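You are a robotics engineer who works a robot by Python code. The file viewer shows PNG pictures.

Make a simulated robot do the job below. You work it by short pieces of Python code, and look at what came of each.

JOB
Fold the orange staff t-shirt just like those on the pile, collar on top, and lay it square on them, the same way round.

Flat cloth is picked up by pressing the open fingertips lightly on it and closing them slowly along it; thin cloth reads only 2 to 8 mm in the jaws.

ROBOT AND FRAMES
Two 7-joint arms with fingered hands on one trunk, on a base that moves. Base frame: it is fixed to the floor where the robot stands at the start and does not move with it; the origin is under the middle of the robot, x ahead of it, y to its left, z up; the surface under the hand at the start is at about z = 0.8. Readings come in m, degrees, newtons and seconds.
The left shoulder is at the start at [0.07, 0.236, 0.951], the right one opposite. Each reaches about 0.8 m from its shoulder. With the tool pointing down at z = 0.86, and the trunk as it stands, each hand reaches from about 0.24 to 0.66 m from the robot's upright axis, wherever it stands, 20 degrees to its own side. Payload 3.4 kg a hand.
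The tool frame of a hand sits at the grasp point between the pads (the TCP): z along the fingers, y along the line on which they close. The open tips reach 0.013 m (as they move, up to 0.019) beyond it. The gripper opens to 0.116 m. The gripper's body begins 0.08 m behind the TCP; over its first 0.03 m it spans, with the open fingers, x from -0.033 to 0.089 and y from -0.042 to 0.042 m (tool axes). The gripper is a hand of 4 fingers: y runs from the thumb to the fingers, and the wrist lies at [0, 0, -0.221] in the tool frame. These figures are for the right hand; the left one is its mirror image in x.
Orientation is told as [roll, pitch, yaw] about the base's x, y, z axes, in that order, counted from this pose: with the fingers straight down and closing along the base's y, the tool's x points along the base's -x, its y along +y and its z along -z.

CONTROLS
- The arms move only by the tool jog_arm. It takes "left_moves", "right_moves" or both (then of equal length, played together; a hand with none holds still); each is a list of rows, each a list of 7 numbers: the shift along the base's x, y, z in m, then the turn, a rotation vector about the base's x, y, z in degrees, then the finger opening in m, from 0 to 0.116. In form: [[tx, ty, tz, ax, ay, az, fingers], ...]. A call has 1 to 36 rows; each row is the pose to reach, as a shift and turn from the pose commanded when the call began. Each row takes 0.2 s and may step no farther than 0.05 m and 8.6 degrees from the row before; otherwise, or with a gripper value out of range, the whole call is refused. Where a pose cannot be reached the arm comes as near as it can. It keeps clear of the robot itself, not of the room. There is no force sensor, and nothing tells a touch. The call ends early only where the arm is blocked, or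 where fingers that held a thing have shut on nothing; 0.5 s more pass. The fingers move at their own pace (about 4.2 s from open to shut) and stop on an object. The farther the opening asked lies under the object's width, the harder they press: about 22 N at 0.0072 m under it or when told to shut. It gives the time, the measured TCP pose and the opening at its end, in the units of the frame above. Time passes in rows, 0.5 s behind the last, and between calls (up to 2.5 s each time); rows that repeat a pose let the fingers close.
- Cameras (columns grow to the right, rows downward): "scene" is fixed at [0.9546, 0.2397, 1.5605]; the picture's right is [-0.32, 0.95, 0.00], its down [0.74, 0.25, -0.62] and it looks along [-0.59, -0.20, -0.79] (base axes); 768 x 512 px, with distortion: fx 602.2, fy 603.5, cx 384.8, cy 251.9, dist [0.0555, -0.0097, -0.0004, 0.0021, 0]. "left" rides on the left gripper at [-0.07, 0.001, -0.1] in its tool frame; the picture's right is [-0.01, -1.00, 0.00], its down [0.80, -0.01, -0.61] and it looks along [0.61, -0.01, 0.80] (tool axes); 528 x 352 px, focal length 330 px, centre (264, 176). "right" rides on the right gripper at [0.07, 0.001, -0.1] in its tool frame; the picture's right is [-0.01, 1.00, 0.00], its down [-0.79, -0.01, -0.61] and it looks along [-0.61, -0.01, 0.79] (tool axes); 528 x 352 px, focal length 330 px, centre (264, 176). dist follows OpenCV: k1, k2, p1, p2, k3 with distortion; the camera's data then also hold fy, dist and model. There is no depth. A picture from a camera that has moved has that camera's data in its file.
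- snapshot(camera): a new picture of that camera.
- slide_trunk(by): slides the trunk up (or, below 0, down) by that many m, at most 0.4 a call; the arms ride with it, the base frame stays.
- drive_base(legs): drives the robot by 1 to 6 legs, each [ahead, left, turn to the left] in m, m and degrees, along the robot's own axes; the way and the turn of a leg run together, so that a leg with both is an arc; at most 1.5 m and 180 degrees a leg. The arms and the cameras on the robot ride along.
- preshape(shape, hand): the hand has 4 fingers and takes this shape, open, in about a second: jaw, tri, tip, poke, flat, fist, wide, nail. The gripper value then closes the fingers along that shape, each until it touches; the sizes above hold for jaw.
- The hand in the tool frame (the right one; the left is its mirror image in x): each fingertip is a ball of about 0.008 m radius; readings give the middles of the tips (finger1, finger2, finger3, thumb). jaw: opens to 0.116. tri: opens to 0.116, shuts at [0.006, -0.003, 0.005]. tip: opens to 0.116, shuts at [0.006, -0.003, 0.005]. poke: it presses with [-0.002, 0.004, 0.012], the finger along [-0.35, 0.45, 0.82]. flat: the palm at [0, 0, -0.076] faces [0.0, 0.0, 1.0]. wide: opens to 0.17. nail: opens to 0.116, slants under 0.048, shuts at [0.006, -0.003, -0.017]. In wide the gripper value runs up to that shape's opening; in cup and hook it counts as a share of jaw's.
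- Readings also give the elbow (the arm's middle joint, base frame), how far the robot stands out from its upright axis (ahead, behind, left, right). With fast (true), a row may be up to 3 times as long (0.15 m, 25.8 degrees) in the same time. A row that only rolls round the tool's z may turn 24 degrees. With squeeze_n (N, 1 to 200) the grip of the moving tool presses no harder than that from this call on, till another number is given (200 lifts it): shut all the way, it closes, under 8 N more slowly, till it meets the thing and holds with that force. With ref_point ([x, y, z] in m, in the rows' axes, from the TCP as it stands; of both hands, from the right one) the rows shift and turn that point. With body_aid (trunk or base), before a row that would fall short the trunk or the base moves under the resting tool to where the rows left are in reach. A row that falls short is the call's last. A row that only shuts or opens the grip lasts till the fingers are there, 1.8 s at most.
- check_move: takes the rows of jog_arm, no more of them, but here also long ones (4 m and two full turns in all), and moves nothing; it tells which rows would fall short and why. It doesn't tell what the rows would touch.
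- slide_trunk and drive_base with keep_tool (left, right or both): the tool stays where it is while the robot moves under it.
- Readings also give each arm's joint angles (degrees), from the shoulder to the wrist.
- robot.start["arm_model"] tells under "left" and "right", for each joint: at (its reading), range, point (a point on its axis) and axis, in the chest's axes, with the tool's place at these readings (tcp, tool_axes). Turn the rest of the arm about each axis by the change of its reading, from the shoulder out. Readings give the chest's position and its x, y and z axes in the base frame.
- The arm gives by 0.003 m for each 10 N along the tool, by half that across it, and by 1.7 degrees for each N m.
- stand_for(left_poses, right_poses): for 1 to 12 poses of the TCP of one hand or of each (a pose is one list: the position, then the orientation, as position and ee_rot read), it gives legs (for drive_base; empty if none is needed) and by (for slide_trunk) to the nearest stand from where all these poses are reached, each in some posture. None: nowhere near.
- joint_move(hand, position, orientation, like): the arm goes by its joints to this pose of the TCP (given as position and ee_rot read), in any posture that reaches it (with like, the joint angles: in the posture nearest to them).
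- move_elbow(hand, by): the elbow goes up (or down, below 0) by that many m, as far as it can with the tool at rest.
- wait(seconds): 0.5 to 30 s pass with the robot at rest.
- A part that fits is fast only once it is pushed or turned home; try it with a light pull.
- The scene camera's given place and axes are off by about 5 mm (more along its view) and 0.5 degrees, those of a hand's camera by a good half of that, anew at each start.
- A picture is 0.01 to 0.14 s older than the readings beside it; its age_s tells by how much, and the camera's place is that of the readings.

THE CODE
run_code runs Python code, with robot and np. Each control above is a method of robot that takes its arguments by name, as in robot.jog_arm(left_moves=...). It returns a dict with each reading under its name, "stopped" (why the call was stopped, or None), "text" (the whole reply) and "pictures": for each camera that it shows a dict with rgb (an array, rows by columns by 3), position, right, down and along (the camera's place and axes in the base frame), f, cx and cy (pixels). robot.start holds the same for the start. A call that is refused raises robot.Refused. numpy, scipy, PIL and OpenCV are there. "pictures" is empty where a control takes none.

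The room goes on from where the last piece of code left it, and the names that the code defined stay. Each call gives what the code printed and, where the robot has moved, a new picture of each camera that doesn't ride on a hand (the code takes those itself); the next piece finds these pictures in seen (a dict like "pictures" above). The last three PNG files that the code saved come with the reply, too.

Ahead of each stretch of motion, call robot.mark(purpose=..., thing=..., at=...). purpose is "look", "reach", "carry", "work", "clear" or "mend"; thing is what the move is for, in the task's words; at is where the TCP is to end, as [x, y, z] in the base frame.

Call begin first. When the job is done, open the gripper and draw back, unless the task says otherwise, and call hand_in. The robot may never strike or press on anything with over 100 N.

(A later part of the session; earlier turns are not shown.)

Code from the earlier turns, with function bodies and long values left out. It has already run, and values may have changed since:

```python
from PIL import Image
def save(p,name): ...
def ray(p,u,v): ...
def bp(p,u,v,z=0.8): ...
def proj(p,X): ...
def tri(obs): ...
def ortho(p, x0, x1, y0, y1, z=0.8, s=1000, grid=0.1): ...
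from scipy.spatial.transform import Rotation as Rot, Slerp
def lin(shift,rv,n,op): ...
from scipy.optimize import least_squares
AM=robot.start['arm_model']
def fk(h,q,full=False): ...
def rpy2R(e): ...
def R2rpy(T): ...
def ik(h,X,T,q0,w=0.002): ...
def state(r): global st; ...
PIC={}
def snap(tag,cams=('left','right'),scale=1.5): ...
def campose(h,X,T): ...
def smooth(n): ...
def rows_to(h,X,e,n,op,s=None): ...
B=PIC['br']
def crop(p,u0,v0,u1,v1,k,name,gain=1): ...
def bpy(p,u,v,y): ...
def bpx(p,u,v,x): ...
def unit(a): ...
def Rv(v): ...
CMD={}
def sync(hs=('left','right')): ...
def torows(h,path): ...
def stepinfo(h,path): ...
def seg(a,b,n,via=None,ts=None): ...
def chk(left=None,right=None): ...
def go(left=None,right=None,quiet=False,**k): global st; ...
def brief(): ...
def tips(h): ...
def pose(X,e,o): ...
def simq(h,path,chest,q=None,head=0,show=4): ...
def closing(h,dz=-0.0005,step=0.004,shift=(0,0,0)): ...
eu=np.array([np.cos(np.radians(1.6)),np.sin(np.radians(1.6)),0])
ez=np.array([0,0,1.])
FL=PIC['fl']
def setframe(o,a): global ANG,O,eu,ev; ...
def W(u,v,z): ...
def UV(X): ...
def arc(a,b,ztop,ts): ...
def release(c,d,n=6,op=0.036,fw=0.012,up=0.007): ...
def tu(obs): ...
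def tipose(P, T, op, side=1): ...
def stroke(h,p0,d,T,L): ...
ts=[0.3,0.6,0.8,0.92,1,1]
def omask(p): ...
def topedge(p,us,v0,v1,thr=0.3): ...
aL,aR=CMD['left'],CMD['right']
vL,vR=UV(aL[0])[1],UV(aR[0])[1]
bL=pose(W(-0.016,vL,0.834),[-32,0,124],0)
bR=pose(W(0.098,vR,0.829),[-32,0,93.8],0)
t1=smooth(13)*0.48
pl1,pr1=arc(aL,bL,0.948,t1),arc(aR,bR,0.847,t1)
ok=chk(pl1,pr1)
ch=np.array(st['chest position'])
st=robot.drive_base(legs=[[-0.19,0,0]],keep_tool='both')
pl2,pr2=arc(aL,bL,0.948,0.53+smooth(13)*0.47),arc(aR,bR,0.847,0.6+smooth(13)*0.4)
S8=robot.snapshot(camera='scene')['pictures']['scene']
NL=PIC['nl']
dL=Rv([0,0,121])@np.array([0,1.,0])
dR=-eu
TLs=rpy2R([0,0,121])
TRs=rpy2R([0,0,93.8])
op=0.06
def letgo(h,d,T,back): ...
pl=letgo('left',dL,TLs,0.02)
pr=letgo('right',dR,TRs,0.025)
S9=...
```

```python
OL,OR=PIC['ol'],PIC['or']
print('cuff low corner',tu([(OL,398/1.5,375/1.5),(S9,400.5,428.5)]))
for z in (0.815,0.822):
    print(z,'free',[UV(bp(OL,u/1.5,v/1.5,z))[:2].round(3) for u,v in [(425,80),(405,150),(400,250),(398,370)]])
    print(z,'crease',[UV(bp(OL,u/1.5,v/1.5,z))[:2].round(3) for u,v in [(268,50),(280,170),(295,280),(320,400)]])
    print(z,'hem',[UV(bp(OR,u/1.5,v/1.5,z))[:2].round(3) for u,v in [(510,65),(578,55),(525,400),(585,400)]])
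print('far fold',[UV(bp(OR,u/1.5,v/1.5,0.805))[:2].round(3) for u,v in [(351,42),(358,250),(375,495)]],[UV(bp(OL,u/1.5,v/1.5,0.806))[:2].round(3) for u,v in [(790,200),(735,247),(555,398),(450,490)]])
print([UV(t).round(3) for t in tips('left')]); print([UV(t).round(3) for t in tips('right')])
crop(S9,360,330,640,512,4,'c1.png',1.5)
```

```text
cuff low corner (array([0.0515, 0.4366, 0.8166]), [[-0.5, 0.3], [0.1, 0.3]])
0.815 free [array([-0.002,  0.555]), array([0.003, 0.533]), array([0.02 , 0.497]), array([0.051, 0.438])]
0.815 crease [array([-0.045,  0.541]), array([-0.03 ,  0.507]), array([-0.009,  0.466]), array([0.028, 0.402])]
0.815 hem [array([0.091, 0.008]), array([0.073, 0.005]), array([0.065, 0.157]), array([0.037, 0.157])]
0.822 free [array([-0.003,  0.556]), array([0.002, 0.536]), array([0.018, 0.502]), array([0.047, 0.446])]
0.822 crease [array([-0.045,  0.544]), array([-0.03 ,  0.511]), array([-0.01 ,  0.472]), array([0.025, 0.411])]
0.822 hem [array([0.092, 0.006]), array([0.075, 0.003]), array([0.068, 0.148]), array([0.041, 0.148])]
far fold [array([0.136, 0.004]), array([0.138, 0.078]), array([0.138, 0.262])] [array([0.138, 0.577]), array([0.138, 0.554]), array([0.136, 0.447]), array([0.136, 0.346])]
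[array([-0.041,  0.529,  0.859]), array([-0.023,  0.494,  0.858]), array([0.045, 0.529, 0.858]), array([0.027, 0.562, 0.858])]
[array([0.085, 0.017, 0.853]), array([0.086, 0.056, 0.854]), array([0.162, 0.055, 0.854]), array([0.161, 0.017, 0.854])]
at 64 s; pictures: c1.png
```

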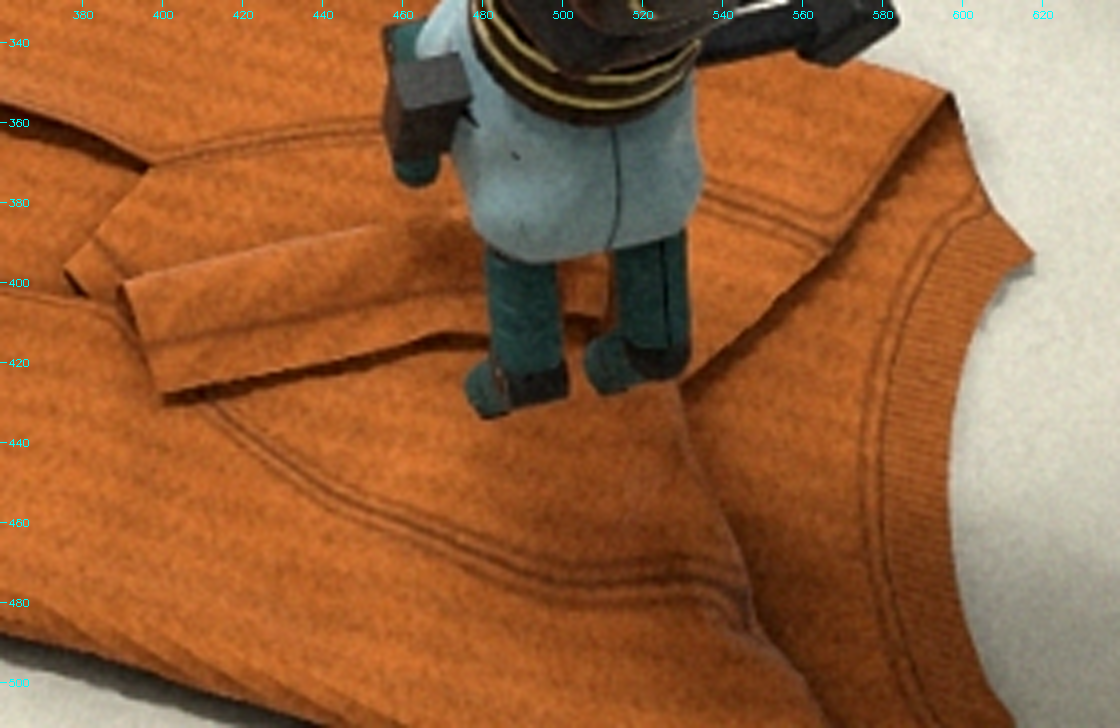

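```python
TLs=rpy2R([12,0,121]); TRs=rpy2R([8,0,93.8]); op=0.06
p0L=W(0.017,0.503,0.8215)-dL*0.024; p0R=W(0.114,0.035,0.8195)
def stroke2(h,p0,d,T,L,side):
    b=tipose(p0,T,op,side); c=tipose(p0+d*L-ez*0.0005,T,op,side); e=tipose(p0+d*(L+0.012)+ez*0.05,T,op,side)
    return seg(CMD[h],b,6,via=b[0]+ez*0.025)+seg(b,c,10)+seg(c,e,4,via=c[0]+d*0.01+ez*0.01)
pl=stroke2('left',p0L,dL,TLs,0.108,-1); pr=stroke2('right',p0R,dR,TRs,0.098,-1)
if chk(pl,pr):
    go(pl,pr); snap('p',scale=1.5)
    S10=robot.snapshot(camera='scene')['pictures']['scene']
    Image.fromarray(ortho(S10,0.35,0.9,-0.35,0.5,z=0.81,s=1300,grid=0.05)).save('o1.png')
```

```text
left 20 max step 0.019 m 2.5 deg
right 20 max step 0.019 m 1.7 deg
every row is in reach
left fingertips at the last pose, as now bent (base frame): [[0.469, 0.155, 0.888], [0.488, 0.122, 0.888], [0.552, 0.161, 0.872], [0.533, 0.192, 0.872]]
right fingertips at the last pose, as now bent (base frame): [[0.569, -0.264, 0.88], [0.566, -0.227, 0.88], [0.641, -0.222, 0.87], [0.644, -0.259, 0.87]]
left pos [0.511, 0.1577, 0.885] err [-0.7 -1.4  0.7] rot [11.9, -0.2, 121.1] open 0.0597 q [100.0, 53.3, -110.2, 118.6, -78.5, 75.6, 93.2] elb [0.397, 0.436, 1.174]
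right pos [0.6053, -0.2433, 0.8798] err [-0.8 -0.1  0.1] rot [7.9, 0.0, 93.9] open 0.0597 q [98.4, 49.0, -109.8, 95.6, 99.4, -82.0, -140.4] elb [0.402, -0.428, 1.171]
t 69.0 base [0.1381, 0.0025, -0.8] chest [0.1411, -0.0003, 1.1518]
at 69 s; pictures: scene, p_left.png, p_right.png, o1.png
```

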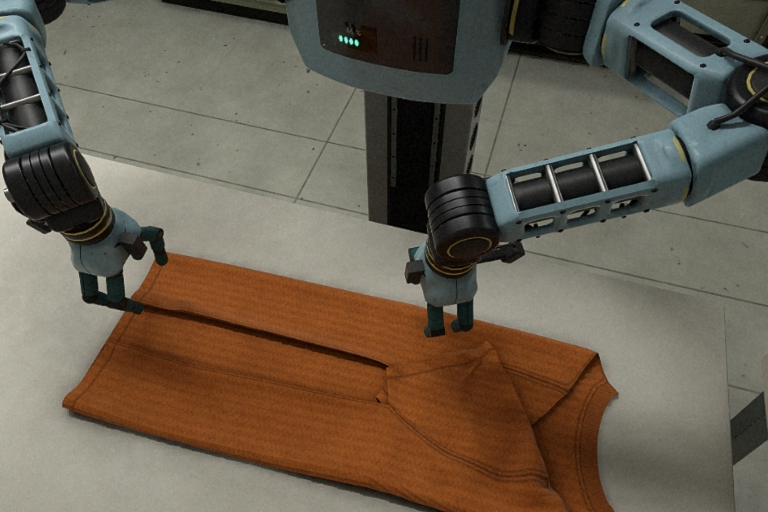

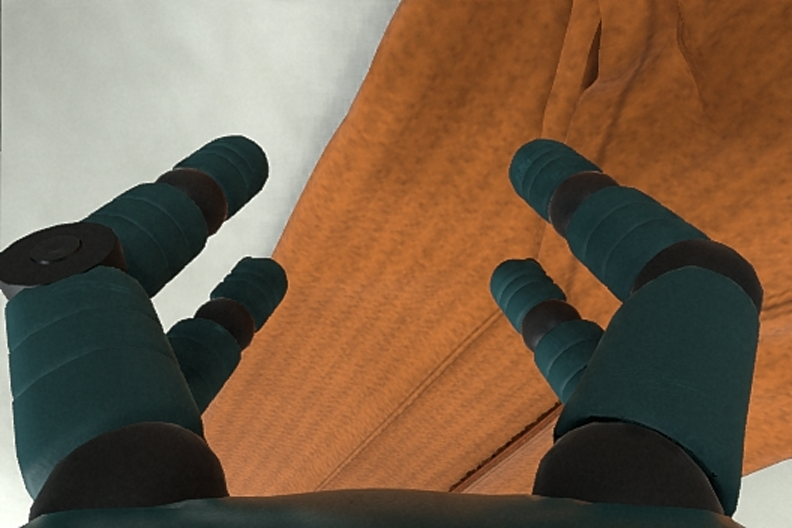

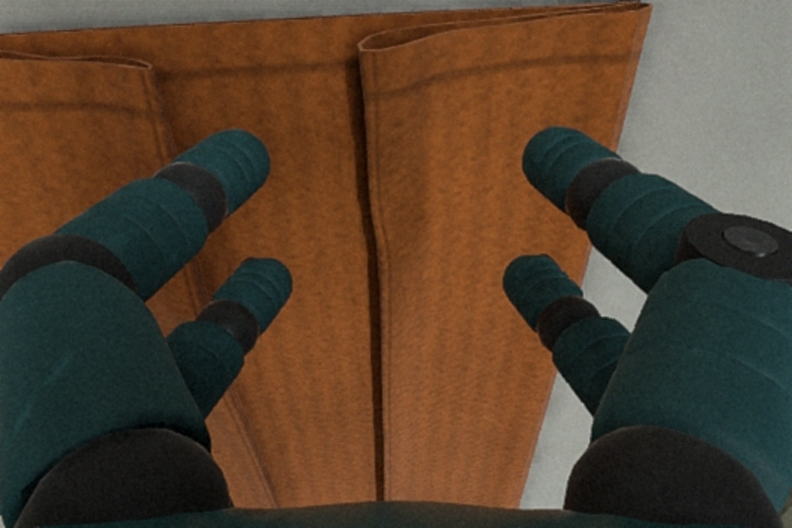

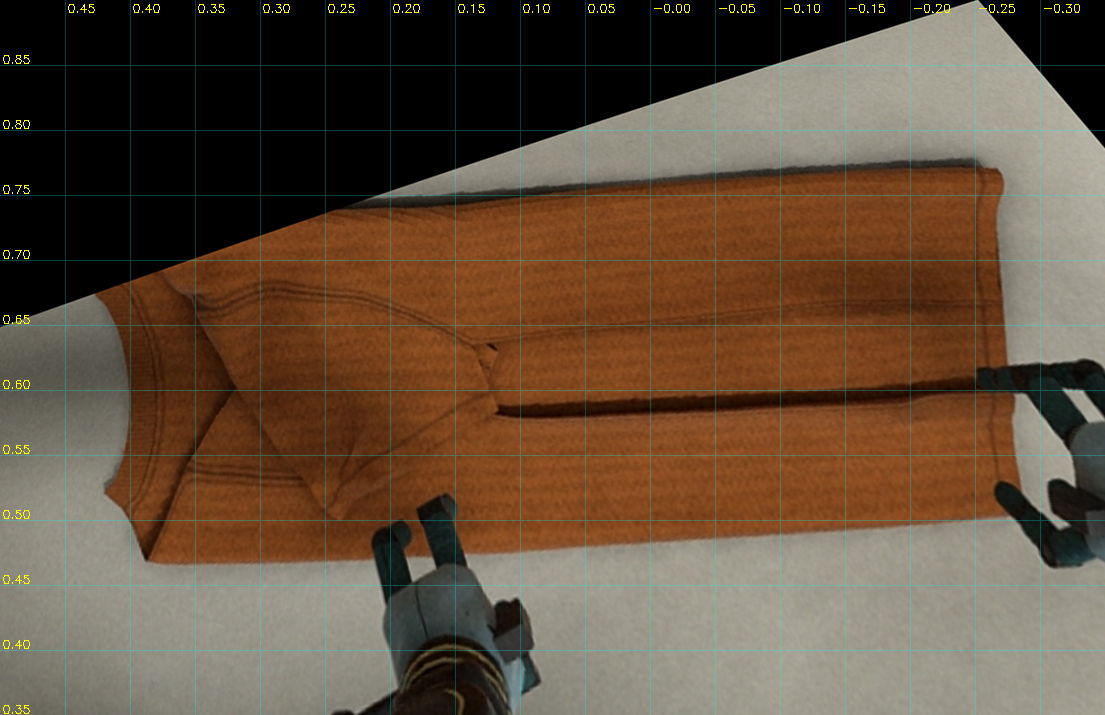

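```python
for nme,uv,z in [('hem layer end',(301,20),0.83),('hem layer end2',(304,25),0.835),('shoulder',(313,22),0.845),('low shoulder',(319,5),0.812),('low hem',(308,7),0.803),('low fold corner',(137,122),0.808),('top fold corner',(130,144),0.842),('table corner',(228,253),0.8),('table edge',(0,91),0.8)]: print(nme,bp(B,*uv,z=z).round(3))
def probe(bx,by,hd,z=1.15):
    Rz=Rv([0,0,hd]); b=np.array([bx,by,0])
    def P(x,y,yaw): return [float(a) for a in b+Rz@np.array([x,y,z])]+[0,0,float(yaw+hd)]
    r=robot.stand_for(left_poses=[P(0.58,0.236,90),P(0.12,0.74,90)],right_poses=[P(0.58,-0.236,0),P(0.12,-0.74,0)])
    if r.get('legs') is None: return None
    x,y,h=st['robot x, y, heading']
    for a,l,t in r['legs']:
        d=Rv([0,0,h])@np.array([a,l,0]); x+=d[0];y+=d[1];h+=t
    return round(x,3),round(y,3),round(h,1),r['legs']
for t in [(0.2,0.3,0),(0.3,0.3,0),(0.3,0.45,0),(0.2,0.45,0),(0.2,0.6,0),(0.25,0.25,30),(0.3,-0.6,0),(0.3,-0.75,0),(0.3,-0.9,0),(0.28,-0.5,-30)]: print(t,probe(*t))
crop(FL,110,240,270,340,6,'c1.png',1.0)
```

```text
hem layer end [ 0.673 -0.519  0.83 ]
hem layer end2 [ 0.678 -0.518  0.835]
shoulder [ 0.675 -0.507  0.845]
low shoulder [ 0.675 -0.497  0.812]
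low hem [ 0.675 -0.509  0.803]
low fold corner [ 0.706 -0.807  0.808]
top fold corner [ 0.716 -0.819  0.842]
table corner [ 1.146 -0.925  0.8  ]
table edge [ 0.574 -0.944  0.8  ]
(0.2, 0.3, 0) None
(0.3, 0.3, 0) None
(0.3, 0.45, 0) None
(0.2, 0.45, 0) None
(0.2, 0.6, 0) None
(0.25, 0.25, 30) None
(0.3, -0.6, 0) (np.float64(0.355), np.float64(-0.601), -0.8, [[0.225, -0.6, 0.0]])
(0.3, -0.75, 0) None
(0.3, -0.9, 0) None
(0.28, -0.5, -30) (np.float64(0.355), np.float64(-0.601), -15.8, [[0.225, -0.6, 0.0], [0.0, 0.0, -15.0]])
at 69 s; pictures: scene, c1.png
```

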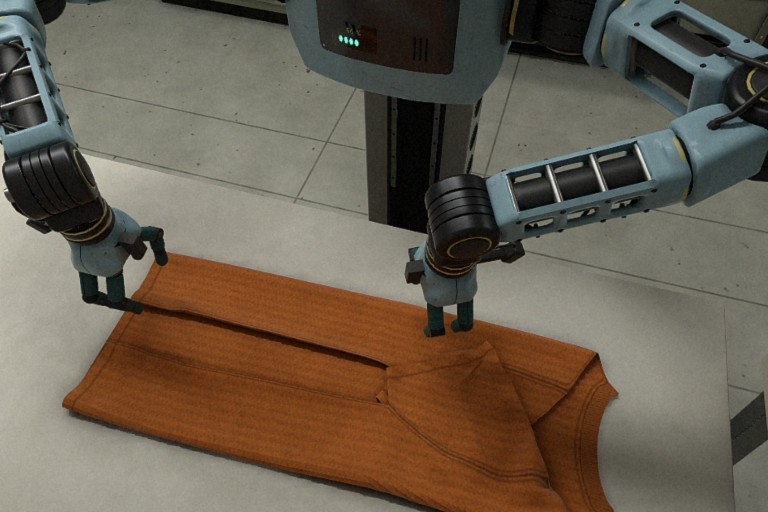

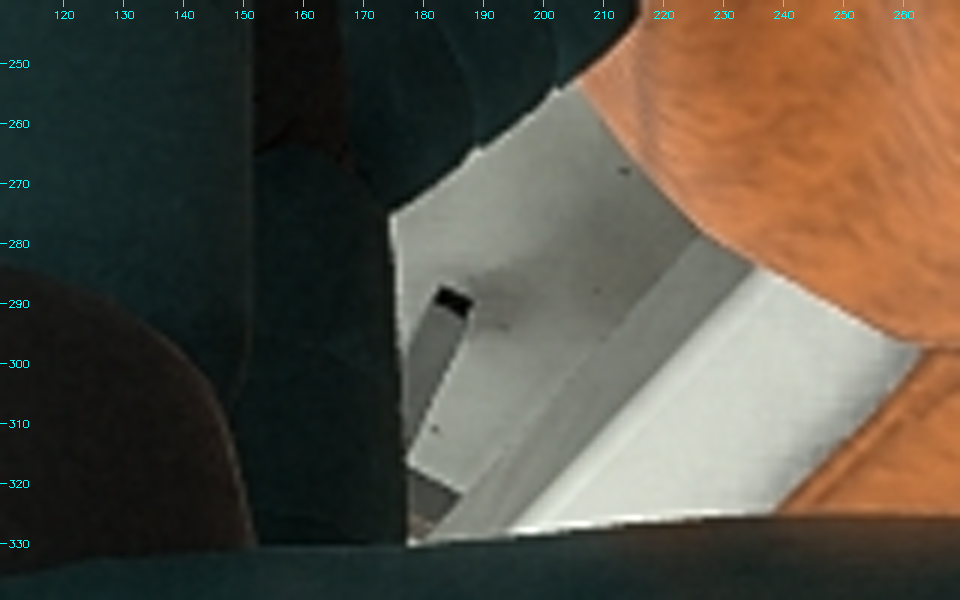

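```python
def probe(bx,by,hd,z=1.0,a=0.53,s=0.66):
    Rz=Rv([0,0,hd]); b=np.array([bx,by,0])
    def P(x,y,yaw): return [float(a) for a in b+Rz@np.array([x,y,z])]+[0,0,float(yaw+hd)]
    r=robot.stand_for(left_poses=[P(a,0.236,90),P(0.15,s,90)],right_poses=[P(a,-0.236,0),P(0.15,-s,0)])
    if r.get('legs') is None: return None
    x,y,h=st['robot x, y, heading']
    for aa,l,t in r['legs']:
        d=Rv([0,0,h])@np.array([aa,l,0]); x+=d[0];y+=d[1];h+=t
    return float(round(x,3)),float(round(y,3)),round(h,1)
for t in [(0.15,0.2,0),(0.3,0.2,0),(0.15,0.3,0),(0.3,0.3,0),(0.3,0.4,0),(0.15,0.45,0),(0.0,0.45,0),(0.25,0.2,30),(0.3,-0.6,0),(0.3,-0.7,0),(0.3,-0.8,0),(0.28,-0.5,-30)]: print(t,probe(*t))
print(bp(FL,185,289,0.0),bp(FL,181,306,0.0))
```

```text
(0.15, 0.2, 0) (0.216, 0.226, -0.8)
(0.3, 0.2, 0) (0.365, 0.149, -0.8)
(0.15, 0.3, 0) (0.142, 0.302, -0.8)
(0.3, 0.3, 0) None
(0.3, 0.4, 0) None
(0.15, 0.45, 0) (0.069, 0.454, -0.8)
(0.0, 0.45, 0) (0.069, 0.454, -0.8)
(0.25, 0.2, 30) (0.29, 0.15, 29.2)
(0.3, -0.6, 0) (0.355, -0.601, -0.8)
(0.3, -0.7, 0) (0.355, -0.601, -0.8)
(0.3, -0.8, 0) None
(0.28, -0.5, -30) (0.356, -0.526, -15.8)
[ 0.5066 -1.0009  0.    ] [ 0.5468 -1.124   0.    ]
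at 69 s; pictures: scene
```

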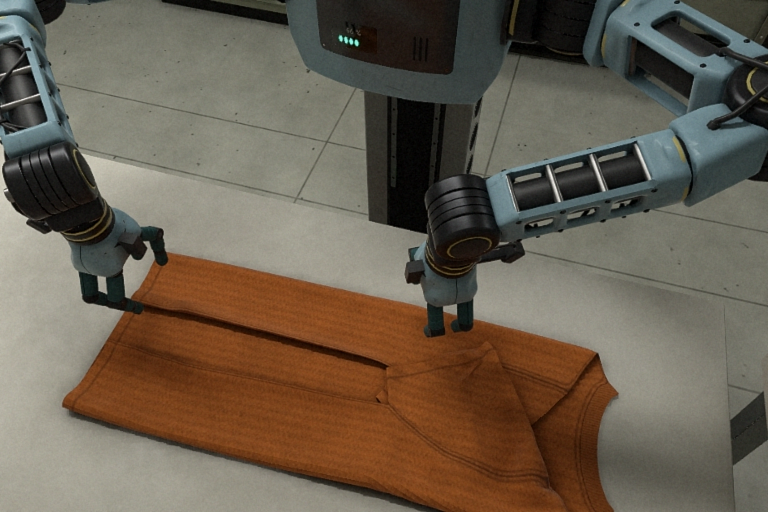

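```python
pa=np.radians(7.3); eup=np.array([np.cos(pa),np.sin(pa),0]); evp=np.array([-np.sin(pa),np.cos(pa),0]); PC=np.array([0.800,-0.452,0])
def WP(u,v,z): return PC+u*eup+v*evp+z*ez   # v=0 at collar tips, fold at -0.36
def Tl(yaw,tilt,ax): return Rv(ax*tilt)@rpy2R([0,0,yaw])   # tilt<0 about eu: fingers point to -v
print((Tl(4,-30,eu)@[0,0,1]).round(2))
def wrist(p): return p[0]-p[1]@np.array([0,0,0.2214])
def shoulder(h,b,cz): return np.array([b[0],b[1],cz])+Rv([0,0,b[2]])@np.array([0.071,0.236 if h=='left' else -0.236,0])
def reach(keys,b,cz): return [round(float(np.linalg.norm(wrist(p)-shoulder(h,b,cz))),3) for h in ('left','right') for p in keys[h]]
def S1a(far,yaws): return {h:[(W(0.095*(1 if h==far else -1),v,z),Tl(yaws[h],t,eu),0) for v,z,t in [(0.035,0.816,0),(0.15,0.99,-8)]] for h in yaws}
def S1b(far,yaws): return {h:[(W(0.095*(1 if h==far else -1),v,z),Tl(yaws[h],t,eu),0) for v,z,t in [(0.52,0.99,-8),(0.61,0.84,-25),(0.70,0.83,8),(0.615,0.82,0),(0.45,1.15,0)]] for h in yaws}
def S3(far,yaws): return {h:[(WP(0.095*(1 if h==far else -1),v,z),Tl(yaws[h],t,eup),0) for v,z,t in [(-0.35,1.17,-35),(-0.09,0.885,-30),(-0.11,0.88,0),(0.03,0.885,8)]] for h in yaws}
def search(keys,xs,ys,hs,czs,ok=lambda *a:True,n=6):
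    res=[]
    for x in xs:
        for y in ys:
            for hd in hs:
                if not ok(x,y,hd): continue
                for cz in czs:
                    r=reach(keys,(x,y,hd),cz); res.append((max(max(r),0.85-min(r)),round(x,2),round(y,2),hd,round(cz,2),r))
    res.sort(); 
    for r in res[:n]: print(r)
def colok(x,y,hd):
    Rz=Rv([0,0,hd]); return all((lambda c:c[0]<0.339-0.028*c[1]-0.03)(np.array([x,y,0])+Rz@np.array([-0.05,s,0])) for s in (-0.11,0.11))
for far in ('left','right'):
    yw={'left':0,'right':0}
    print('S1b far',far); search(S1b(far,yw),np.arange(0.12,0.31,0.03),np.arange(0.0,0.31,0.025),range(-30,46,15),[1.15],lambda x,y,h: colok(x,y,h) and y<=0.226-(x-0.216)*(1 if x>0.216 else 1)+0.001,4)
    print('S1a far',far); search(S1a(far,yw),np.arange(0.12,0.34,0.03),np.arange(-0.5,0.1,0.025),range(-30,46,15),[1.15],colok,4)
    print('S3 far',far); search(S3(far,yw),np.arange(0.24,0.36,0.02),np.arange(-0.6,-0.3,0.025),range(-45,46,15),[1.15,1.2,1.25],colok,4)
```

```text
[ 0.03 -0.5  -0.87]
S1b far left
(0.521, np.float64(0.24), np.float64(0.2), 0, 1.15, [0.423, 0.394, 0.396, 0.41, 0.521, 0.368, 0.505, 0.474, 0.43, 0.364])
(0.521, np.float64(0.3), np.float64(0.12), 15, 1.15, [0.407, 0.402, 0.398, 0.404, 0.495, 0.366, 0.521, 0.486, 0.437, 0.346])
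(0.526, np.float64(0.27), np.float64(0.12), 15, 1.15, [0.436, 0.431, 0.427, 0.433, 0.519, 0.374, 0.526, 0.492, 0.443, 0.355])
(0.528, np.float64(0.24), np.float64(0.18), 0, 1.15, [0.414, 0.395, 0.394, 0.405, 0.509, 0.389, 0.528, 0.496, 0.451, 0.378])
S1a far left
(0.475, np.float64(0.21), np.float64(-0.1), -30, 1.15, [0.473, 0.375, 0.417, 0.453])
(0.477, np.float64(0.21), np.float64(-0.2), -15, 1.15, [0.477, 0.401, 0.399, 0.472])
(0.477, np.float64(0.24), np.float64(-0.2), -15, 1.15, [0.453, 0.373, 0.375, 0.452])
(0.479, np.float64(0.27), np.float64(-0.3), 0, 1.15, [0.443, 0.388, 0.371, 0.479])
S3 far left
(0.55, np.float64(0.34), np.float64(-0.57), -15, 1.25, [0.55, 0.459, 0.498, 0.455, 0.422, 0.547, 0.471, 0.526])
(0.551, np.float64(0.34), np.float64(-0.6), -15, 1.2, [0.549, 0.441, 0.477, 0.438, 0.445, 0.551, 0.472, 0.532])
(0.562, np.float64(0.34), np.float64(-0.57), -15, 1.2, [0.562, 0.443, 0.486, 0.442, 0.437, 0.533, 0.458, 0.514])
(0.564, np.float64(0.34), np.float64(-0.55), -15, 1.25, [0.564, 0.463, 0.508, 0.46, 0.415, 0.53, 0.459, 0.509])
S1b far right
(0.496, np.float64(0.24), np.float64(0.12), 45, 1.15, [0.398, 0.4, 0.394, 0.398, 0.484, 0.369, 0.496, 0.466, 0.426, 0.375])
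(0.499, np.float64(0.24), np.float64(0.15), 45, 1.15, [0.404, 0.396, 0.392, 0.399, 0.494, 0.351, 0.475, 0.445, 0.406, 0.364])
(0.511, np.float64(0.21), np.float64(0.12), 45, 1.15, [0.427, 0.428, 0.423, 0.427, 0.509, 0.389, 0.511, 0.482, 0.443, 0.395])
(0.513, np.float64(0.21), np.float64(0.2), 30, 1.15, [0.4, 0.364, 0.367, 0.384, 0.505, 0.402, 0.513, 0.486, 0.451, 0.414])
S1a far right
(0.472, np.float64(0.24), np.float64(-0.35), 45, 1.15, [0.45, 0.417, 0.378, 0.466])
(0.473, np.float64(0.21), np.float64(-0.25), 30, 1.15, [0.471, 0.396, 0.406, 0.473])
(0.476, np.float64(0.27), np.float64(-0.37), 45, 1.15, [0.416, 0.39, 0.374, 0.471])
(0.48, np.float64(0.24), np.float64(-0.22), 30, 1.15, [0.46, 0.375, 0.37, 0.435])
S3 far right
(0.563, np.float64(0.34), np.float64(-0.57), 15, 1.15, [0.563, 0.381, 0.448, 0.386, 0.511, 0.563, 0.5, 0.548])
(0.564, np.float64(0.34), np.float64(-0.55), 15, 1.2, [0.564, 0.402, 0.47, 0.404, 0.488, 0.556, 0.496, 0.54])
(0.569, np.float64(0.34), np.float64(-0.55), 15, 1.25, [0.553, 0.42, 0.483, 0.419, 0.474, 0.569, 0.509, 0.551])
(0.57, np.float64(0.34), np.float64(-0.52), 15, 1.25, [0.57, 0.429, 0.497, 0.429, 0.47, 0.554, 0.499, 0.537])
at 69 s; pictures: none, as the robot has not moved
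```

```python
def rel(p,b,cz):
    bx,by,hd=st['robot x, y, heading']; Rz=Rv([0,0,hd-b[2]])
    X=np.array([bx,by,0])+Rz@(p[0]-np.array([b[0],b[1],0]))+ez*(st['chest position'][2]-cz)
    return (X,Rz@p[1],p[2])
def emul(seq,verbose=True):
    pl=[rel(l,b,cz) for b,cz,l,r in seq]; pr=[rel(r,b,cz) for b,cz,l,r in seq]
    c=robot.check_move(left_moves=torows('left',pl),right_moves=torows('right',pr)); print('\n'.join(t for t in c['text'].split('\n') if 'fingertips' not in t))
    if verbose:
        bx,by,hd=st['robot x, y, heading']
        for h,pp in (('left',pl),('right',pr)):
            q=np.array(st[h+'_joint angles'],float); prev=CMD[h]
            for i,p in enumerate(pp):
                q=simq(h,seg(prev,p,4),np.array(st['chest position']),q,head=hd,show=0); prev=p
                x,t,pts=fk(h,q,True); print(h,i+1,q.round(),'elbow',pts[3].round(2),'wrist',pts[5].round(2),'e %.3f'%np.linalg.norm(x-Rv([0,0,-hd])@(p[0]-st['chest position'])))
def pair(v,z,t,o=0,du=0.095): return (W(-du,v,z),Tl(ANG+180,t,eu),o),(W(du,v,z),Tl(ANG,t,eu),o)
def pairP(v,z,t,o=0,du=0.095): return (WP(du,v,z),Tl(7.3,t,eup),o),(WP(-du,v,z),Tl(187.3,t,eup),o)
def turnpair(c,ang,z,t=0,du=0.095):
    # ang: direction from the left hand to the right hand
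    e=Rv([0,0,ang])@np.array([1.,0,0]); c=np.array([c[0],c[1],z])
    return (c-e*du,Tl(ang+180,t,e),0),(c+e*du,Tl(ang,t,e),0)
b1=(0.23,-0.27,30); b2=(0.23-0.43*0.066,-0.27+0.43,30); b3=(0.335,-0.57,-15)
seq=[(b1,1.15,*pair(0.035,0.88,0)),(b1,1.15,*pair(0.035,0.816,0)),(b1,1.15,*pair(0.11,0.97,-8)),
     (b2,1.15,*pair(0.61,0.84,-25)),(b2,1.15,*pair(0.58,0.83,5)),(b2,1.15,*pair(0.70,0.83,8)),(b2,1.15,*pair(0.615,0.82,0)),(b2,1.15,*pair(0.52,1.0,0)),(b2,1.15,*pair(0.45,1.13,0))]
emul(seq)
```

```text
every row is in reach
left 1 [  98.  -11. -104.   96.  -83.   74.  169.] elbow [0.33 0.16 0.03] wrist [ 0.28 -0.13 -0.05] e 0.000
left 2 [  92.  -14. -111.   92.  -89.   68.  169.] elbow [ 0.33  0.14 -0.  ] wrist [ 0.28 -0.13 -0.11] e 0.000
left 3 [104.  12. -94. 110. -75.  77. 160.] elbow [0.33 0.26 0.06] wrist [ 0.33 -0.04  0.04] e 0.000
left 4 [  85.   33. -104.  112.  -84.   56.  137.] elbow [ 0.31  0.36 -0.03] wrist [ 0.39  0.08 -0.11] e 0.000
left 5 [  93.    6. -110.  106.  -94.   75.  164.] elbow [0.34 0.24 0.01] wrist [ 0.32 -0.05 -0.1 ] e 0.000
left 6 [  98.   24. -116.  112.  -96.   73.  152.] elbow [0.33 0.32 0.02] wrist [ 0.37  0.05 -0.1 ] e 0.000
left 7 [  93.   15. -112.  109.  -95.   69.  158.] elbow [0.34 0.28 0.  ] wrist [ 0.35 -0.   -0.11] e 0.000
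left 8 [107.   2. -90. 103. -73.  87. 164.] elbow [0.33 0.22 0.08] wrist [ 0.3  -0.09  0.07] e 0.000
left 9 [120. -13. -77.  80. -62. 100. 162.] elbow [0.29 0.15 0.14] wrist [ 0.27 -0.15  0.2 ] e 0.000
right 1 [ 103.   52. -114.  108.   93.  -75.  -10.] elbow [ 0.25 -0.44  0.03] wrist [ 0.45 -0.22 -0.05] e 0.000
right 2 [  96.   50. -117.  104.   88.  -67.   -9.] elbow [ 0.26 -0.43  0.01] wrist [ 0.45 -0.22 -0.11] e 0.000
right 3 [ 108.   32. -107.   91.  104.  -91.   -8.] elbow [ 0.3  -0.36  0.07] wrist [ 0.5  -0.12  0.04] e 0.000
right 4 [  89.   -2. -116.   48.  100.  -95.  -15.] elbow [ 0.34 -0.2  -0.02] wrist [ 0.56 -0.01 -0.11] e 0.000
right 5 [  93.   32. -111.   90.   93.  -65.   -7.] elbow [ 0.31 -0.36  0.  ] wrist [ 0.49 -0.13 -0.1 ] e 0.000
right 6 [  87.    9. -106.   63.   97.  -66.  -11.] elbow [ 0.34 -0.25 -0.02] wrist [ 0.54 -0.04 -0.1 ] e 0.000
right 7 [  91.   20. -111.   78.   95.  -70.   -8.] elbow [ 0.33 -0.31 -0.01] wrist [ 0.52 -0.08 -0.11] e 0.000
right 8 [ 111.   43. -104.   99.  105.  -88.   -9.] elbow [ 0.28 -0.4   0.07] wrist [ 0.47 -0.17  0.07] e 0.000
right 9 [ 124.   51.  -97.   97.  114. -106.  -16.] elbow [ 0.23 -0.43  0.11] wrist [ 0.44 -0.23  0.2 ] e 0.000
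at 69 s; pictures: scene
```

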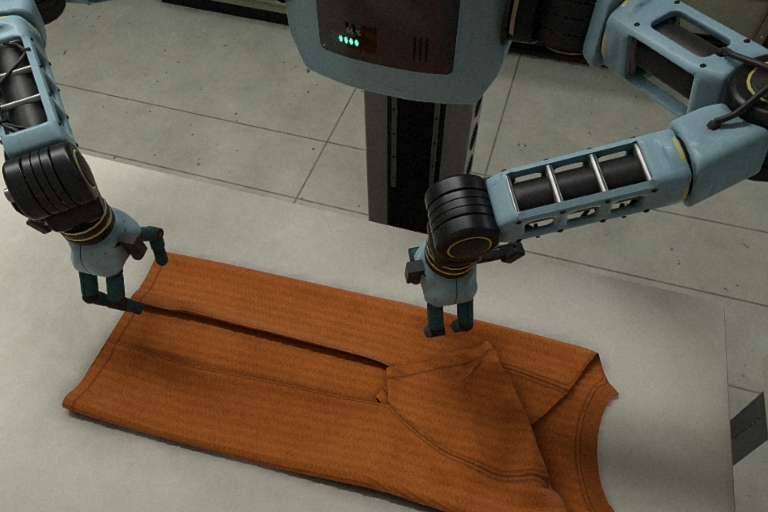

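```python
b1=(0.235,-0.31,32); b2=(0.235-0.46*0.066,-0.31+0.46,32); b3=(0.335,-0.57,-15)
def inframe(p,ba,bb):
    # pose p given with the base at ba -> same pose relative to the robot with the base at bb
    Rz=Rv([0,0,bb[2]-ba[2]]); return (np.array([bb[0],bb[1],0])+Rz@(p[0]-np.array([ba[0],ba[1],0])),Rz@p[1],p[2])
seq=[(b1,1.15,*pair(0.035,0.816,0)),(b2,1.15,*pair(0.61,0.84,-25)),(b2,1.15,*pair(0.615,0.82,0)),(b2,1.15,*pair(0.47,1.10,0))]
c0=W(0,0.47,0); cE=inframe((WP(0,-0.33,0),np.eye(3),0),b3,b2)[0]; aE=-172.7+47
for t in (0.25,0.5,0.75):
    seq.append((b2,1.25,*turnpair(c0+(cE-c0)*t,3.8+(aE-3.8)*t,1.2,t=30*t)))
seq+=[(b3,1.25,*pairP(-0.34,1.19,-35)),(b3,1.25,*pairP(-0.34,1.13,-35)),(b3,1.25,*pairP(-0.22,1.04,-35)),(b3,1.25,*pairP(-0.09,0.885,-30)),(b3,1.25,*pairP(-0.12,0.91,0)),(b3,1.25,*pairP(-0.11,0.88,8)),(b3,1.25,*pairP(0.03,0.885,8)),(b3,1.25,*pairP(0.03,0.95,0))]
emul(seq)
```

```text
right hand would fall short: row 6, 7, 8, 9, 10, 11, 12, 13, 14, 15 (row 6: joint 6, 7 at its end (1 is at the shoulder); short by 0.005 m and 130.0 degrees; no clear posture reaches the last pose from here; it does with the base 0.071 m ahead and 0.071 to the left; it does with the tool turned by [14.0, -6.0, 0.0] degrees about the base axes; with body_aid the robot looks for a place from which the rows are in reach)
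left 1 [  89.   -7. -109.   97.  -94.   71.  166.] elbow [ 0.34  0.18 -0.01] wrist [ 0.29 -0.11 -0.11] e 0.000
left 2 [  84.   33. -103.  111.  -83.   57.  135.] elbow [ 0.31  0.36 -0.03] wrist [ 0.39  0.08 -0.11] e 0.000
left 3 [  91.   16. -111.  109.  -96.   70.  156.] elbow [ 0.34  0.28 -0.  ] wrist [ 0.35 -0.   -0.11] e 0.000
left 4 [115.  -8. -79.  88. -65.  97. 162.] elbow [0.31 0.17 0.12] wrist [ 0.28 -0.13  0.17] e 0.000
left 5 [112.   2. -81.  90. -74. 103. 120.] elbow [0.32 0.22 0.11] wrist [ 0.34 -0.08  0.17] e 0.000
left 6 [109.  12. -82.  89. -85.  98.  75.] elbow [0.32 0.26 0.1 ] wrist [ 0.4  -0.02  0.16] e 0.000
left 7 [104.  16. -81.  77. -90.  85.  28.] elbow [0.33 0.28 0.07] wrist [0.48 0.03 0.15] e 0.000
left 8 [ 96.   6. -73.  46. -82.  76. -28.] elbow [0.34 0.24 0.04] wrist [0.58 0.08 0.12] e 0.000
left 9 [ 89.   9. -75.  52. -84.  70. -27.] elbow [0.34 0.25 0.01] wrist [0.58 0.08 0.06] e 0.000
left 10 [ 77.  36. -76.  82. -86.  63. -27.] elbow [ 0.3   0.38 -0.05] wrist [ 0.54  0.19 -0.03] e 0.000
left 11 [ 61.  52. -81.  85. -86.  51. -43.] elbow [ 0.24  0.43 -0.09] wrist [ 0.5   0.29 -0.17] e 0.000
left 12 [ 76.  30. -90.  72. -99.  80. -24.] elbow [ 0.31  0.35 -0.06] wrist [ 0.55  0.16 -0.12] e 0.000
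left 13 [  75.   23.  -94.   64. -101.   82.  -25.] elbow [ 0.32  0.32 -0.07] wrist [ 0.56  0.14 -0.15] e 0.000
left 14 [  75.   50.  -95.   86. -103.   80.  -29.] elbow [ 0.26  0.43 -0.05] wrist [ 0.5   0.27 -0.15] e 0.000
left 15 [ 80.  58. -90.  94. -96.  81. -32.] elbow [ 0.23  0.45 -0.03] wrist [ 0.49  0.3  -0.08] e 0.000
right 1 [  94.   46. -115.  102.   88.  -68.   -6.] elbow [ 0.28 -0.41  0.  ] wrist [ 0.46 -0.2  -0.11] e 0.000
right 2 [  88.   -0. -114.   49.   99.  -96.  -14.] elbow [ 0.34 -0.21 -0.02] wrist [ 0.56 -0.01 -0.11] e 0.000
right 3 [  89.   22. -109.   79.   93.  -71.   -6.] elbow [ 0.33 -0.32 -0.01] wrist [ 0.52 -0.09 -0.11] e 0.000
right 4 [ 119.   51.  -96.  100.  111. -103.  -11.] elbow [ 0.24 -0.43  0.09] wrist [ 0.45 -0.22  0.17] e 0.000
right 5 [121.  57. -98. 105. 109. -97.  19.] elbow [ 0.22 -0.45  0.09] wrist [ 0.43 -0.25  0.17] e 0.000
right 6 [125.  57. -99. 114. 103. -93.  59.] elbow [ 0.21 -0.45  0.1 ] wrist [ 0.39 -0.21  0.16] e 0.000
right 7 [ 128.   42. -102.  115.   99.  -97.  104.] elbow [ 0.25 -0.4   0.13] wrist [ 0.37 -0.12  0.15] e 0.000
right 8 [ 126.   14. -108.   95.  102. -107.  138.] elbow [ 0.29 -0.28  0.15] wrist [0.41 0.   0.12] e 0.000
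right 9 [ 121.   13. -112.   98.   98. -102.  143.] elbow [ 0.31 -0.27  0.13] wrist [0.41 0.   0.06] e 0.000
right 10 [ 110.   -9. -113.   87.   99.  -99.  157.] elbow [ 0.32 -0.17  0.08] wrist [ 0.36  0.11 -0.03] e 0.000
right 11 [  56.  -23.  -90.   61.   41. -111.  150.] elbow [ 0.27 -0.1  -0.14] wrist [ 0.32  0.2  -0.17] e 0.017
right 12 [ 55.  -1. -77.  86.  54. -99. 147.] elbow [ 0.3  -0.2  -0.15] wrist [ 0.37  0.09 -0.12] e 0.000
right 13 [ 51.   2. -76.  85.  54. -90. 144.] elbow [ 0.28 -0.22 -0.17] wrist [ 0.38  0.07 -0.15] e 0.000
right 14 [ 60. -23. -90.  62.  64. -80. 153.] elbow [ 0.28 -0.1  -0.12] wrist [ 0.33  0.2  -0.15] e 0.003
right 15 [ 72. -23. -90.  69.  72. -88. 160.] elbow [ 0.3  -0.1  -0.07] wrist [ 0.31  0.2  -0.08] e 0.018
at 69 s; pictures: scene
```

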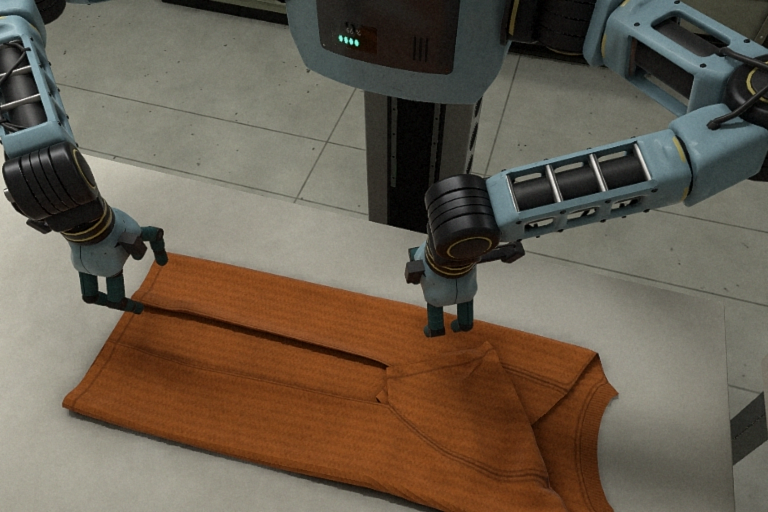

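```python
def ikm(h,X,T,q0,mar=6):
    rg=np.array(AM[h]['range'],float)+[mar,-mar]; rg[3,0]=32
    q0=np.clip(q0,rg[:,0]+0.5,rg[:,1]-0.5)
    def f(q):
        x,t=fk(h,q); return np.r_[(x-X)*100,Rot.from_matrix(t@T.T).as_rotvec()*30,0.001*(q-q0)]
    s=least_squares(f,q0,bounds=(rg[:,0],rg[:,1]),xtol=1e-4,ftol=1e-4); return s.x,np.linalg.norm(s.fun[:6])
keys3=[pairP(-0.34,1.17,-35),pairP(-0.09,0.885,-25),pairP(-0.11,0.88,6),pairP(0.02,0.885,8)]
res=[]
for hd in (-15,-25,-35,-45):
    for by in (-0.58,-0.53,-0.48,-0.43,-0.38):
        bx=max(x for x in np.arange(0.2,0.37,0.005) if colok(x,by,hd))
        for cz in (1.17,1.24):
            r=reach({'left':[k[0] for k in keys3],'right':[k[1] for k in keys3]},(bx,by,hd),cz)
            if max(r)>0.585: continue
            Rz=Rv([0,0,-hd]); tot=[]
            for j,(h,q) in enumerate((('left',[96,6,-73,46,-82,76,-28]),('right',[126,14,-108,95,102,-107,138]))):
                for k in keys3:
                    q,e=ikm(h,Rz@(k[j][0]-[bx,by,cz]),Rz@k[j][1],np.array(q,float)); tot.append(round(e,1))
            res.append((round(sum(tot),1),round(bx,3),by,hd,cz,max(r),tot))
for r in sorted(res)[:12]: print([np.round(a,3).tolist() for a in r])
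```

```text
[0.2, 0.34, -0.53, -15, 1.24, 0.571, [0.2, 0.0, 0.0, 0.0, 0.0, 0.0, 0.0, 0.0]]
[2.0, 0.315, -0.48, -25, 1.24, 0.578, [0.8, 0.0, 0.0, 0.0, 0.0, 1.1, 0.0, 0.1]]
[4.6, 0.34, -0.58, -15, 1.17, 0.562, [0.0, 0.0, 0.0, 0.0, 0.0, 2.9, 0.0, 1.7]]
[4.9, 0.34, -0.58, -15, 1.24, 0.543, [0.0, 0.0, 0.0, 0.0, 0.0, 3.0, 0.0, 1.9]]
[7.2, 0.295, -0.43, -35, 1.24, 0.583, [1.2, 0.0, 0.0, 0.0, 0.0, 3.4, 0.0, 2.6]]
[7.6, 0.315, -0.53, -25, 1.17, 0.567, [0.0, 0.0, 0.0, 0.0, 0.0, 4.3, 0.0, 3.3]]
[8.0, 0.315, -0.53, -25, 1.24, 0.551, [0.0, 0.0, 0.0, 0.0, 0.0, 4.5, 0.0, 3.5]]
[11.7, 0.295, -0.48, -35, 1.17, 0.57, [0.2, 0.0, 0.0, 0.0, 0.0, 6.2, 0.0, 5.3]]
[11.8, 0.295, -0.48, -35, 1.24, 0.571, [0.0, 0.0, 0.0, 0.0, 0.0, 6.3, 0.0, 5.5]]
[14.5, 0.32, -0.58, -25, 1.17, 0.562, [0.0, 0.0, 0.0, 0.0, 0.0, 7.8, 0.0, 6.7]]
[14.6, 0.32, -0.58, -25, 1.24, 0.577, [0.0, 0.0, 0.0, 0.0, 0.0, 7.8, 0.0, 6.8]]
[20.3, 0.295, -0.53, -35, 1.17, 0.58, [0.0, 0.0, 0.0, 0.0, 0.3, 9.5, 1.9, 8.6]]
at 69 s; pictures: none, as the robot has not moved
```

```python
def leg_to(b):
    x,y,h=st['robot x, y, heading']; th=b[2]-h
    D=Rv([0,0,-h-th/2])@np.array([b[0]-x,b[1]-y,0]); k=np.sinc(np.radians(th)/2/np.pi)
    return [float(D[0]/k),float(D[1]/k),float(th)]
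PR=PIC['pr']
print('hem',[UV(bp(PR,u/1.5,v/1.5,z))[:2].round(3) for u,v,z in [(651,4,0.806),(400,12,0.802),(0,33,0.802),(360,45,0.812),(152,66,0.81)]])
print('scene',[UV(bp(S10,u,v,0.806))[:2].round(3) for u,v in [(160,251),(62,406),(597,352),(618,394)]])
b1=(0.23,-0.31,32)
robot.mark(purpose="reach",thing="hem corners of the orange t-shirt",at=list(W(0.095,0.04,0.816)))
print(leg_to(b1)); st=robot.drive_base(legs=[leg_to(b1)]); print(st['stopped']); sync(); brief()
gl,gr=pair(0.04,0.865,0,0.045)
pl=seg(CMD['left'],gl,18,via=(CMD['left'][0]+gl[0])/2+[0.03,0,0.01]); pr=seg(CMD['right'],gr,18)
if abs(st['robot x, y, heading'][0]-b1[0])<0.03 and chk(pl,pr):
    go(pl,pr); snap('q',scale=1.5)
```

```text
hem [array([-0.131, -0.002]), array([-0.046, -0.001]), array([0.076, 0.001]), array([-0.032,  0.006]), array([0.033, 0.01 ])]
scene [array([-0.139, -0.004]), array([ 0.128, -0.002]), array([-0.132,  0.674]), array([-0.075,  0.703])]
[0.004538921442477376, -0.33019237085637665, 32.8]
None
left pos [0.4568, 0.0278, 0.8851] err [0. 0. 0.] rot [11.9, -0.2, 154.3] open 0.0597 q [100.0, 53.2, -110.2, 118.6, -78.4, 75.6, 93.2] elb [0.209, 0.199, 1.174]
right pos [0.7553, -0.2563, 0.8797] err [0. 0. 0.] rot [8.0, 0.0, 127.2] open 0.0597 q [98.4, 48.9, -109.8, 95.6, 99.4, -82.1, -140.5] elb [0.686, -0.521, 1.171]
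t 71.6 base [0.2309, -0.3106, 32.6] chest [0.2339, -0.3072, 1.1518]
left 18 max step 0.021 m 2.3 deg
right 18 max step 0.003 m 8.9 deg
every row is in reach
left fingertips at the last pose, as now bent (base frame): [[0.527, -0.281, 0.86], [0.565, -0.278, 0.86], [0.56, -0.202, 0.86], [0.523, -0.205, 0.86]]
right fingertips at the last pose, as now bent (base frame): [[0.711, -0.192, 0.86], [0.749, -0.19, 0.86], [0.754, -0.266, 0.86], [0.716, -0.268, 0.86]]
Traceback (most recent call last):
  File "code43", line 15, in <module>
    go(pl,pr); snap('q',scale=1.5)
    ~~^^^^^^^
  File "code11", line 32, in go
    r=robot.jog_arm(**kw,**k); st=r
Refused: row 8 steps farther than a row can; nothing moved
at 72 s; pictures: scene
```

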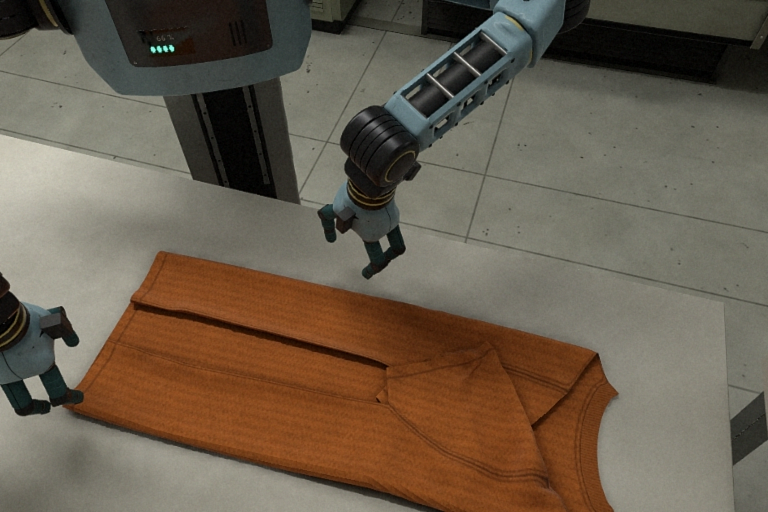

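```python
pl=seg(CMD['left'],gl,20,via=(CMD['left'][0]+gl[0])/2+[0.03,0,0.01]); pr=seg(CMD['right'],gr,20)
if chk(pl,pr):
    go(pl,pr); snap('q',scale=1.5)
```

```text
left 20 max step 0.019 m 2.1 deg
right 20 max step 0.002 m 8.0 deg
every row is in reach
left fingertips at the last pose, as now bent (base frame): [[0.527, -0.281, 0.86], [0.565, -0.278, 0.86], [0.56, -0.202, 0.86], [0.523, -0.205, 0.86]]
right fingertips at the last pose, as now bent (base frame): [[0.711, -0.192, 0.86], [0.749, -0.19, 0.86], [0.754, -0.266, 0.86], [0.716, -0.268, 0.86]]
left pos [0.5436, -0.2417, 0.8647] err [-0.3  0.6 -0.3] rot [0.0, -0.1, -176.1] open 0.0454 q [96.8, -6.5, -105.9, 98.9, -85.7, 72.5, 165.1] elb [0.42, 0.023, 1.176]
right pos [0.7327, -0.2295, 0.8654] err [-0.7  0.2  0.4] rot [0.0, 0.2, 3.7] open 0.0448 q [100.3, 48.1, -113.8, 104.4, 92.9, -72.8, -6.7] elb [0.686, -0.518, 1.177]
t 77.2 base [0.2309, -0.3107, 32.6] chest [0.2343, -0.308, 1.1518]
at 77 s; pictures: scene, q_left.png, q_right.png
```

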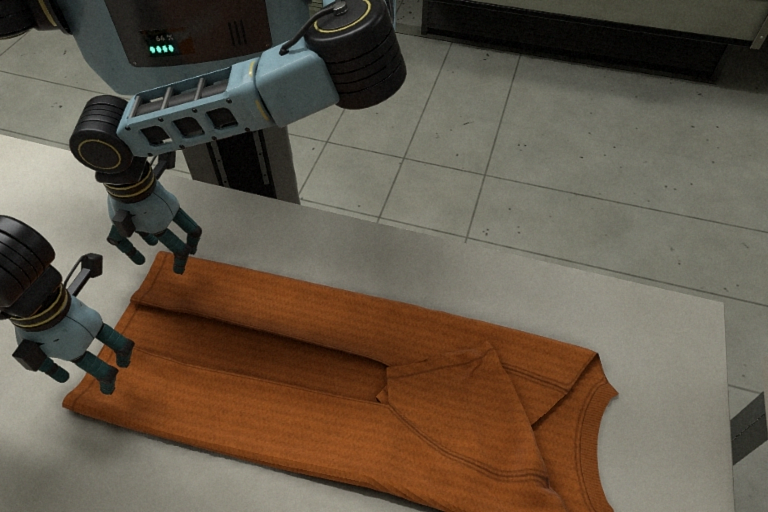

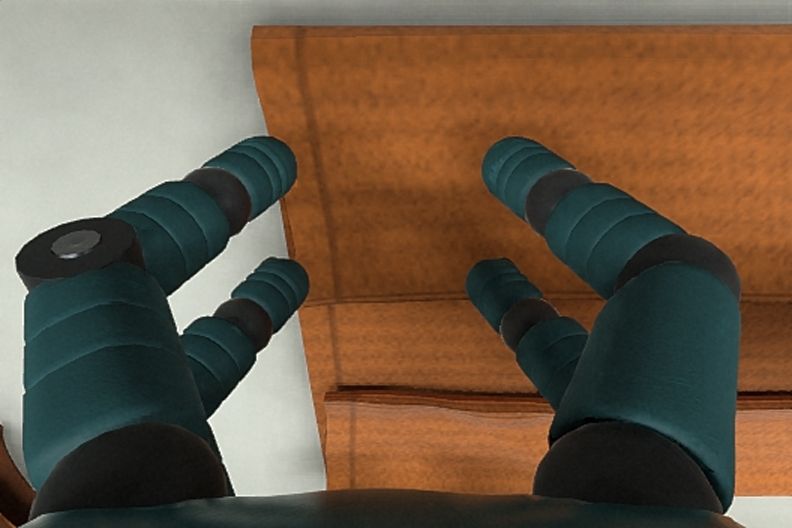

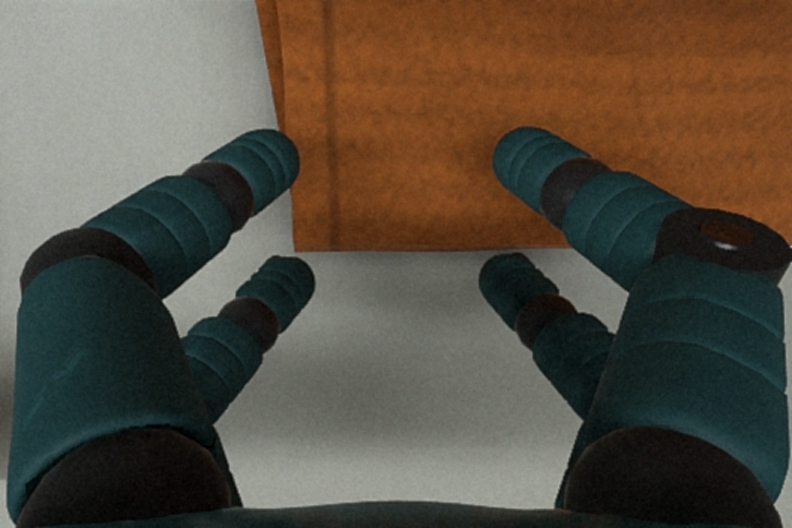

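```python
QL,QR=PIC['ql'],PIC['qr']
print('L',[UV(bp(QL,u/1.5,v/1.5,z))[:2].round(3) for u,v,z in [(252,27,0.806),(790,27,0.806),(262,110,0.808),(290,250,0.808),(303,305,0.808),(325,393,0.808)]])
print('R',[UV(bp(QR,u/1.5,v/1.5,z))[:2].round(3) for u,v,z in [(294,251,0.806),(560,249,0.806),(284,120,0.809),(276,0,0.809),(256,0,0.802)]])
print([UV(t).round(3) for t in tips('left')]); print([UV(t).round(3) for t in tips('right')])
```

```text
L [array([-0.131, -0.002]), array([-0.133,  0.156]), array([-0.107, -0.002]), array([-0.052,  0.   ]), array([-0.024,  0.002]), array([0.035, 0.007])]
R [array([0.139, 0.   ]), array([0.139, 0.106]), array([0.084, 0.005]), array([0.049, 0.008]), array([0.05 , 0.001])]
[array([-0.114,  0.011,  0.86 ]), array([-0.076,  0.009,  0.861]), array([-0.076,  0.071,  0.86 ]), array([-0.114,  0.072,  0.86 ])]
[array([0.074, 0.071, 0.861]), array([0.113, 0.071, 0.86 ]), array([0.113, 0.01 , 0.86 ]), array([0.075, 0.009, 0.861])]
at 77 s; pictures: none, as the robot has not moved
```

```python
setframe(W(0.003,0,0)[:2],3.8)
gl=(W(-0.096,0.041,0.816),Tl(ANG+180,0,eu),0.045); gr=(W(0.096,0.044,0.816),Tl(ANG,0,eu),0.045)
go(seg(CMD['left'],gl,6,ts=ts),seg(CMD['right'],gr,6,ts=ts))
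eL=st['left_position'][2]-gl[0][2]; eR=st['right_position'][2]-gr[0][2]
if 0.0007<eL<0.004 and 0.0007<eR<0.004:
    robot.mark(purpose="work",thing="pinch the hem of the orange t-shirt",at=list(gr[0]))
    go(closing('left'),closing('right'))
snap('r',scale=1.5)
```

```text
left pos [0.5452, -0.2406, 0.8177] err [-0.6  0.6  1.7] rot [0.1, 0.0, -176.0] open 0.0451 q [92.8, -8.6, -111.7, 95.4, -89.3, 67.6, 164.7] elb [0.424, 0.015, 1.155]
right pos [0.7362, -0.2247, 0.8181] err [-1.   0.7  2.1] rot [-0.1, 0.0, 3.8] open 0.0446 q [96.0, 44.5, -117.4, 99.8, 90.4, -66.6, -6.9] elb [0.69, -0.501, 1.162]
t 79.0 base [0.2309, -0.3107, 32.6] chest [0.2331, -0.3081, 1.1522]
left pos [0.5453, -0.2404, 0.8171] err [-0.5  0.8  1.6] rot [0.0, 0.0, -176.0] open 0.0134 q [92.8, -8.6, -111.8, 95.5, -89.4, 67.5, 164.9] elb [0.424, 0.015, 1.155]
right pos [0.7361, -0.2248, 0.8169] err [-1.1  0.6  1.4] rot [0.0, 0.2, 3.7] open 0.0138 q [95.9, 44.5, -117.4, 99.8, 90.3, -66.4, -6.9] elb [0.69, -0.501, 1.161]
t 83.1 base [0.2309, -0.3107, 32.6] chest [0.2337, -0.3081, 1.1521]
at 84 s; pictures: scene, r_left.png, r_right.png
```

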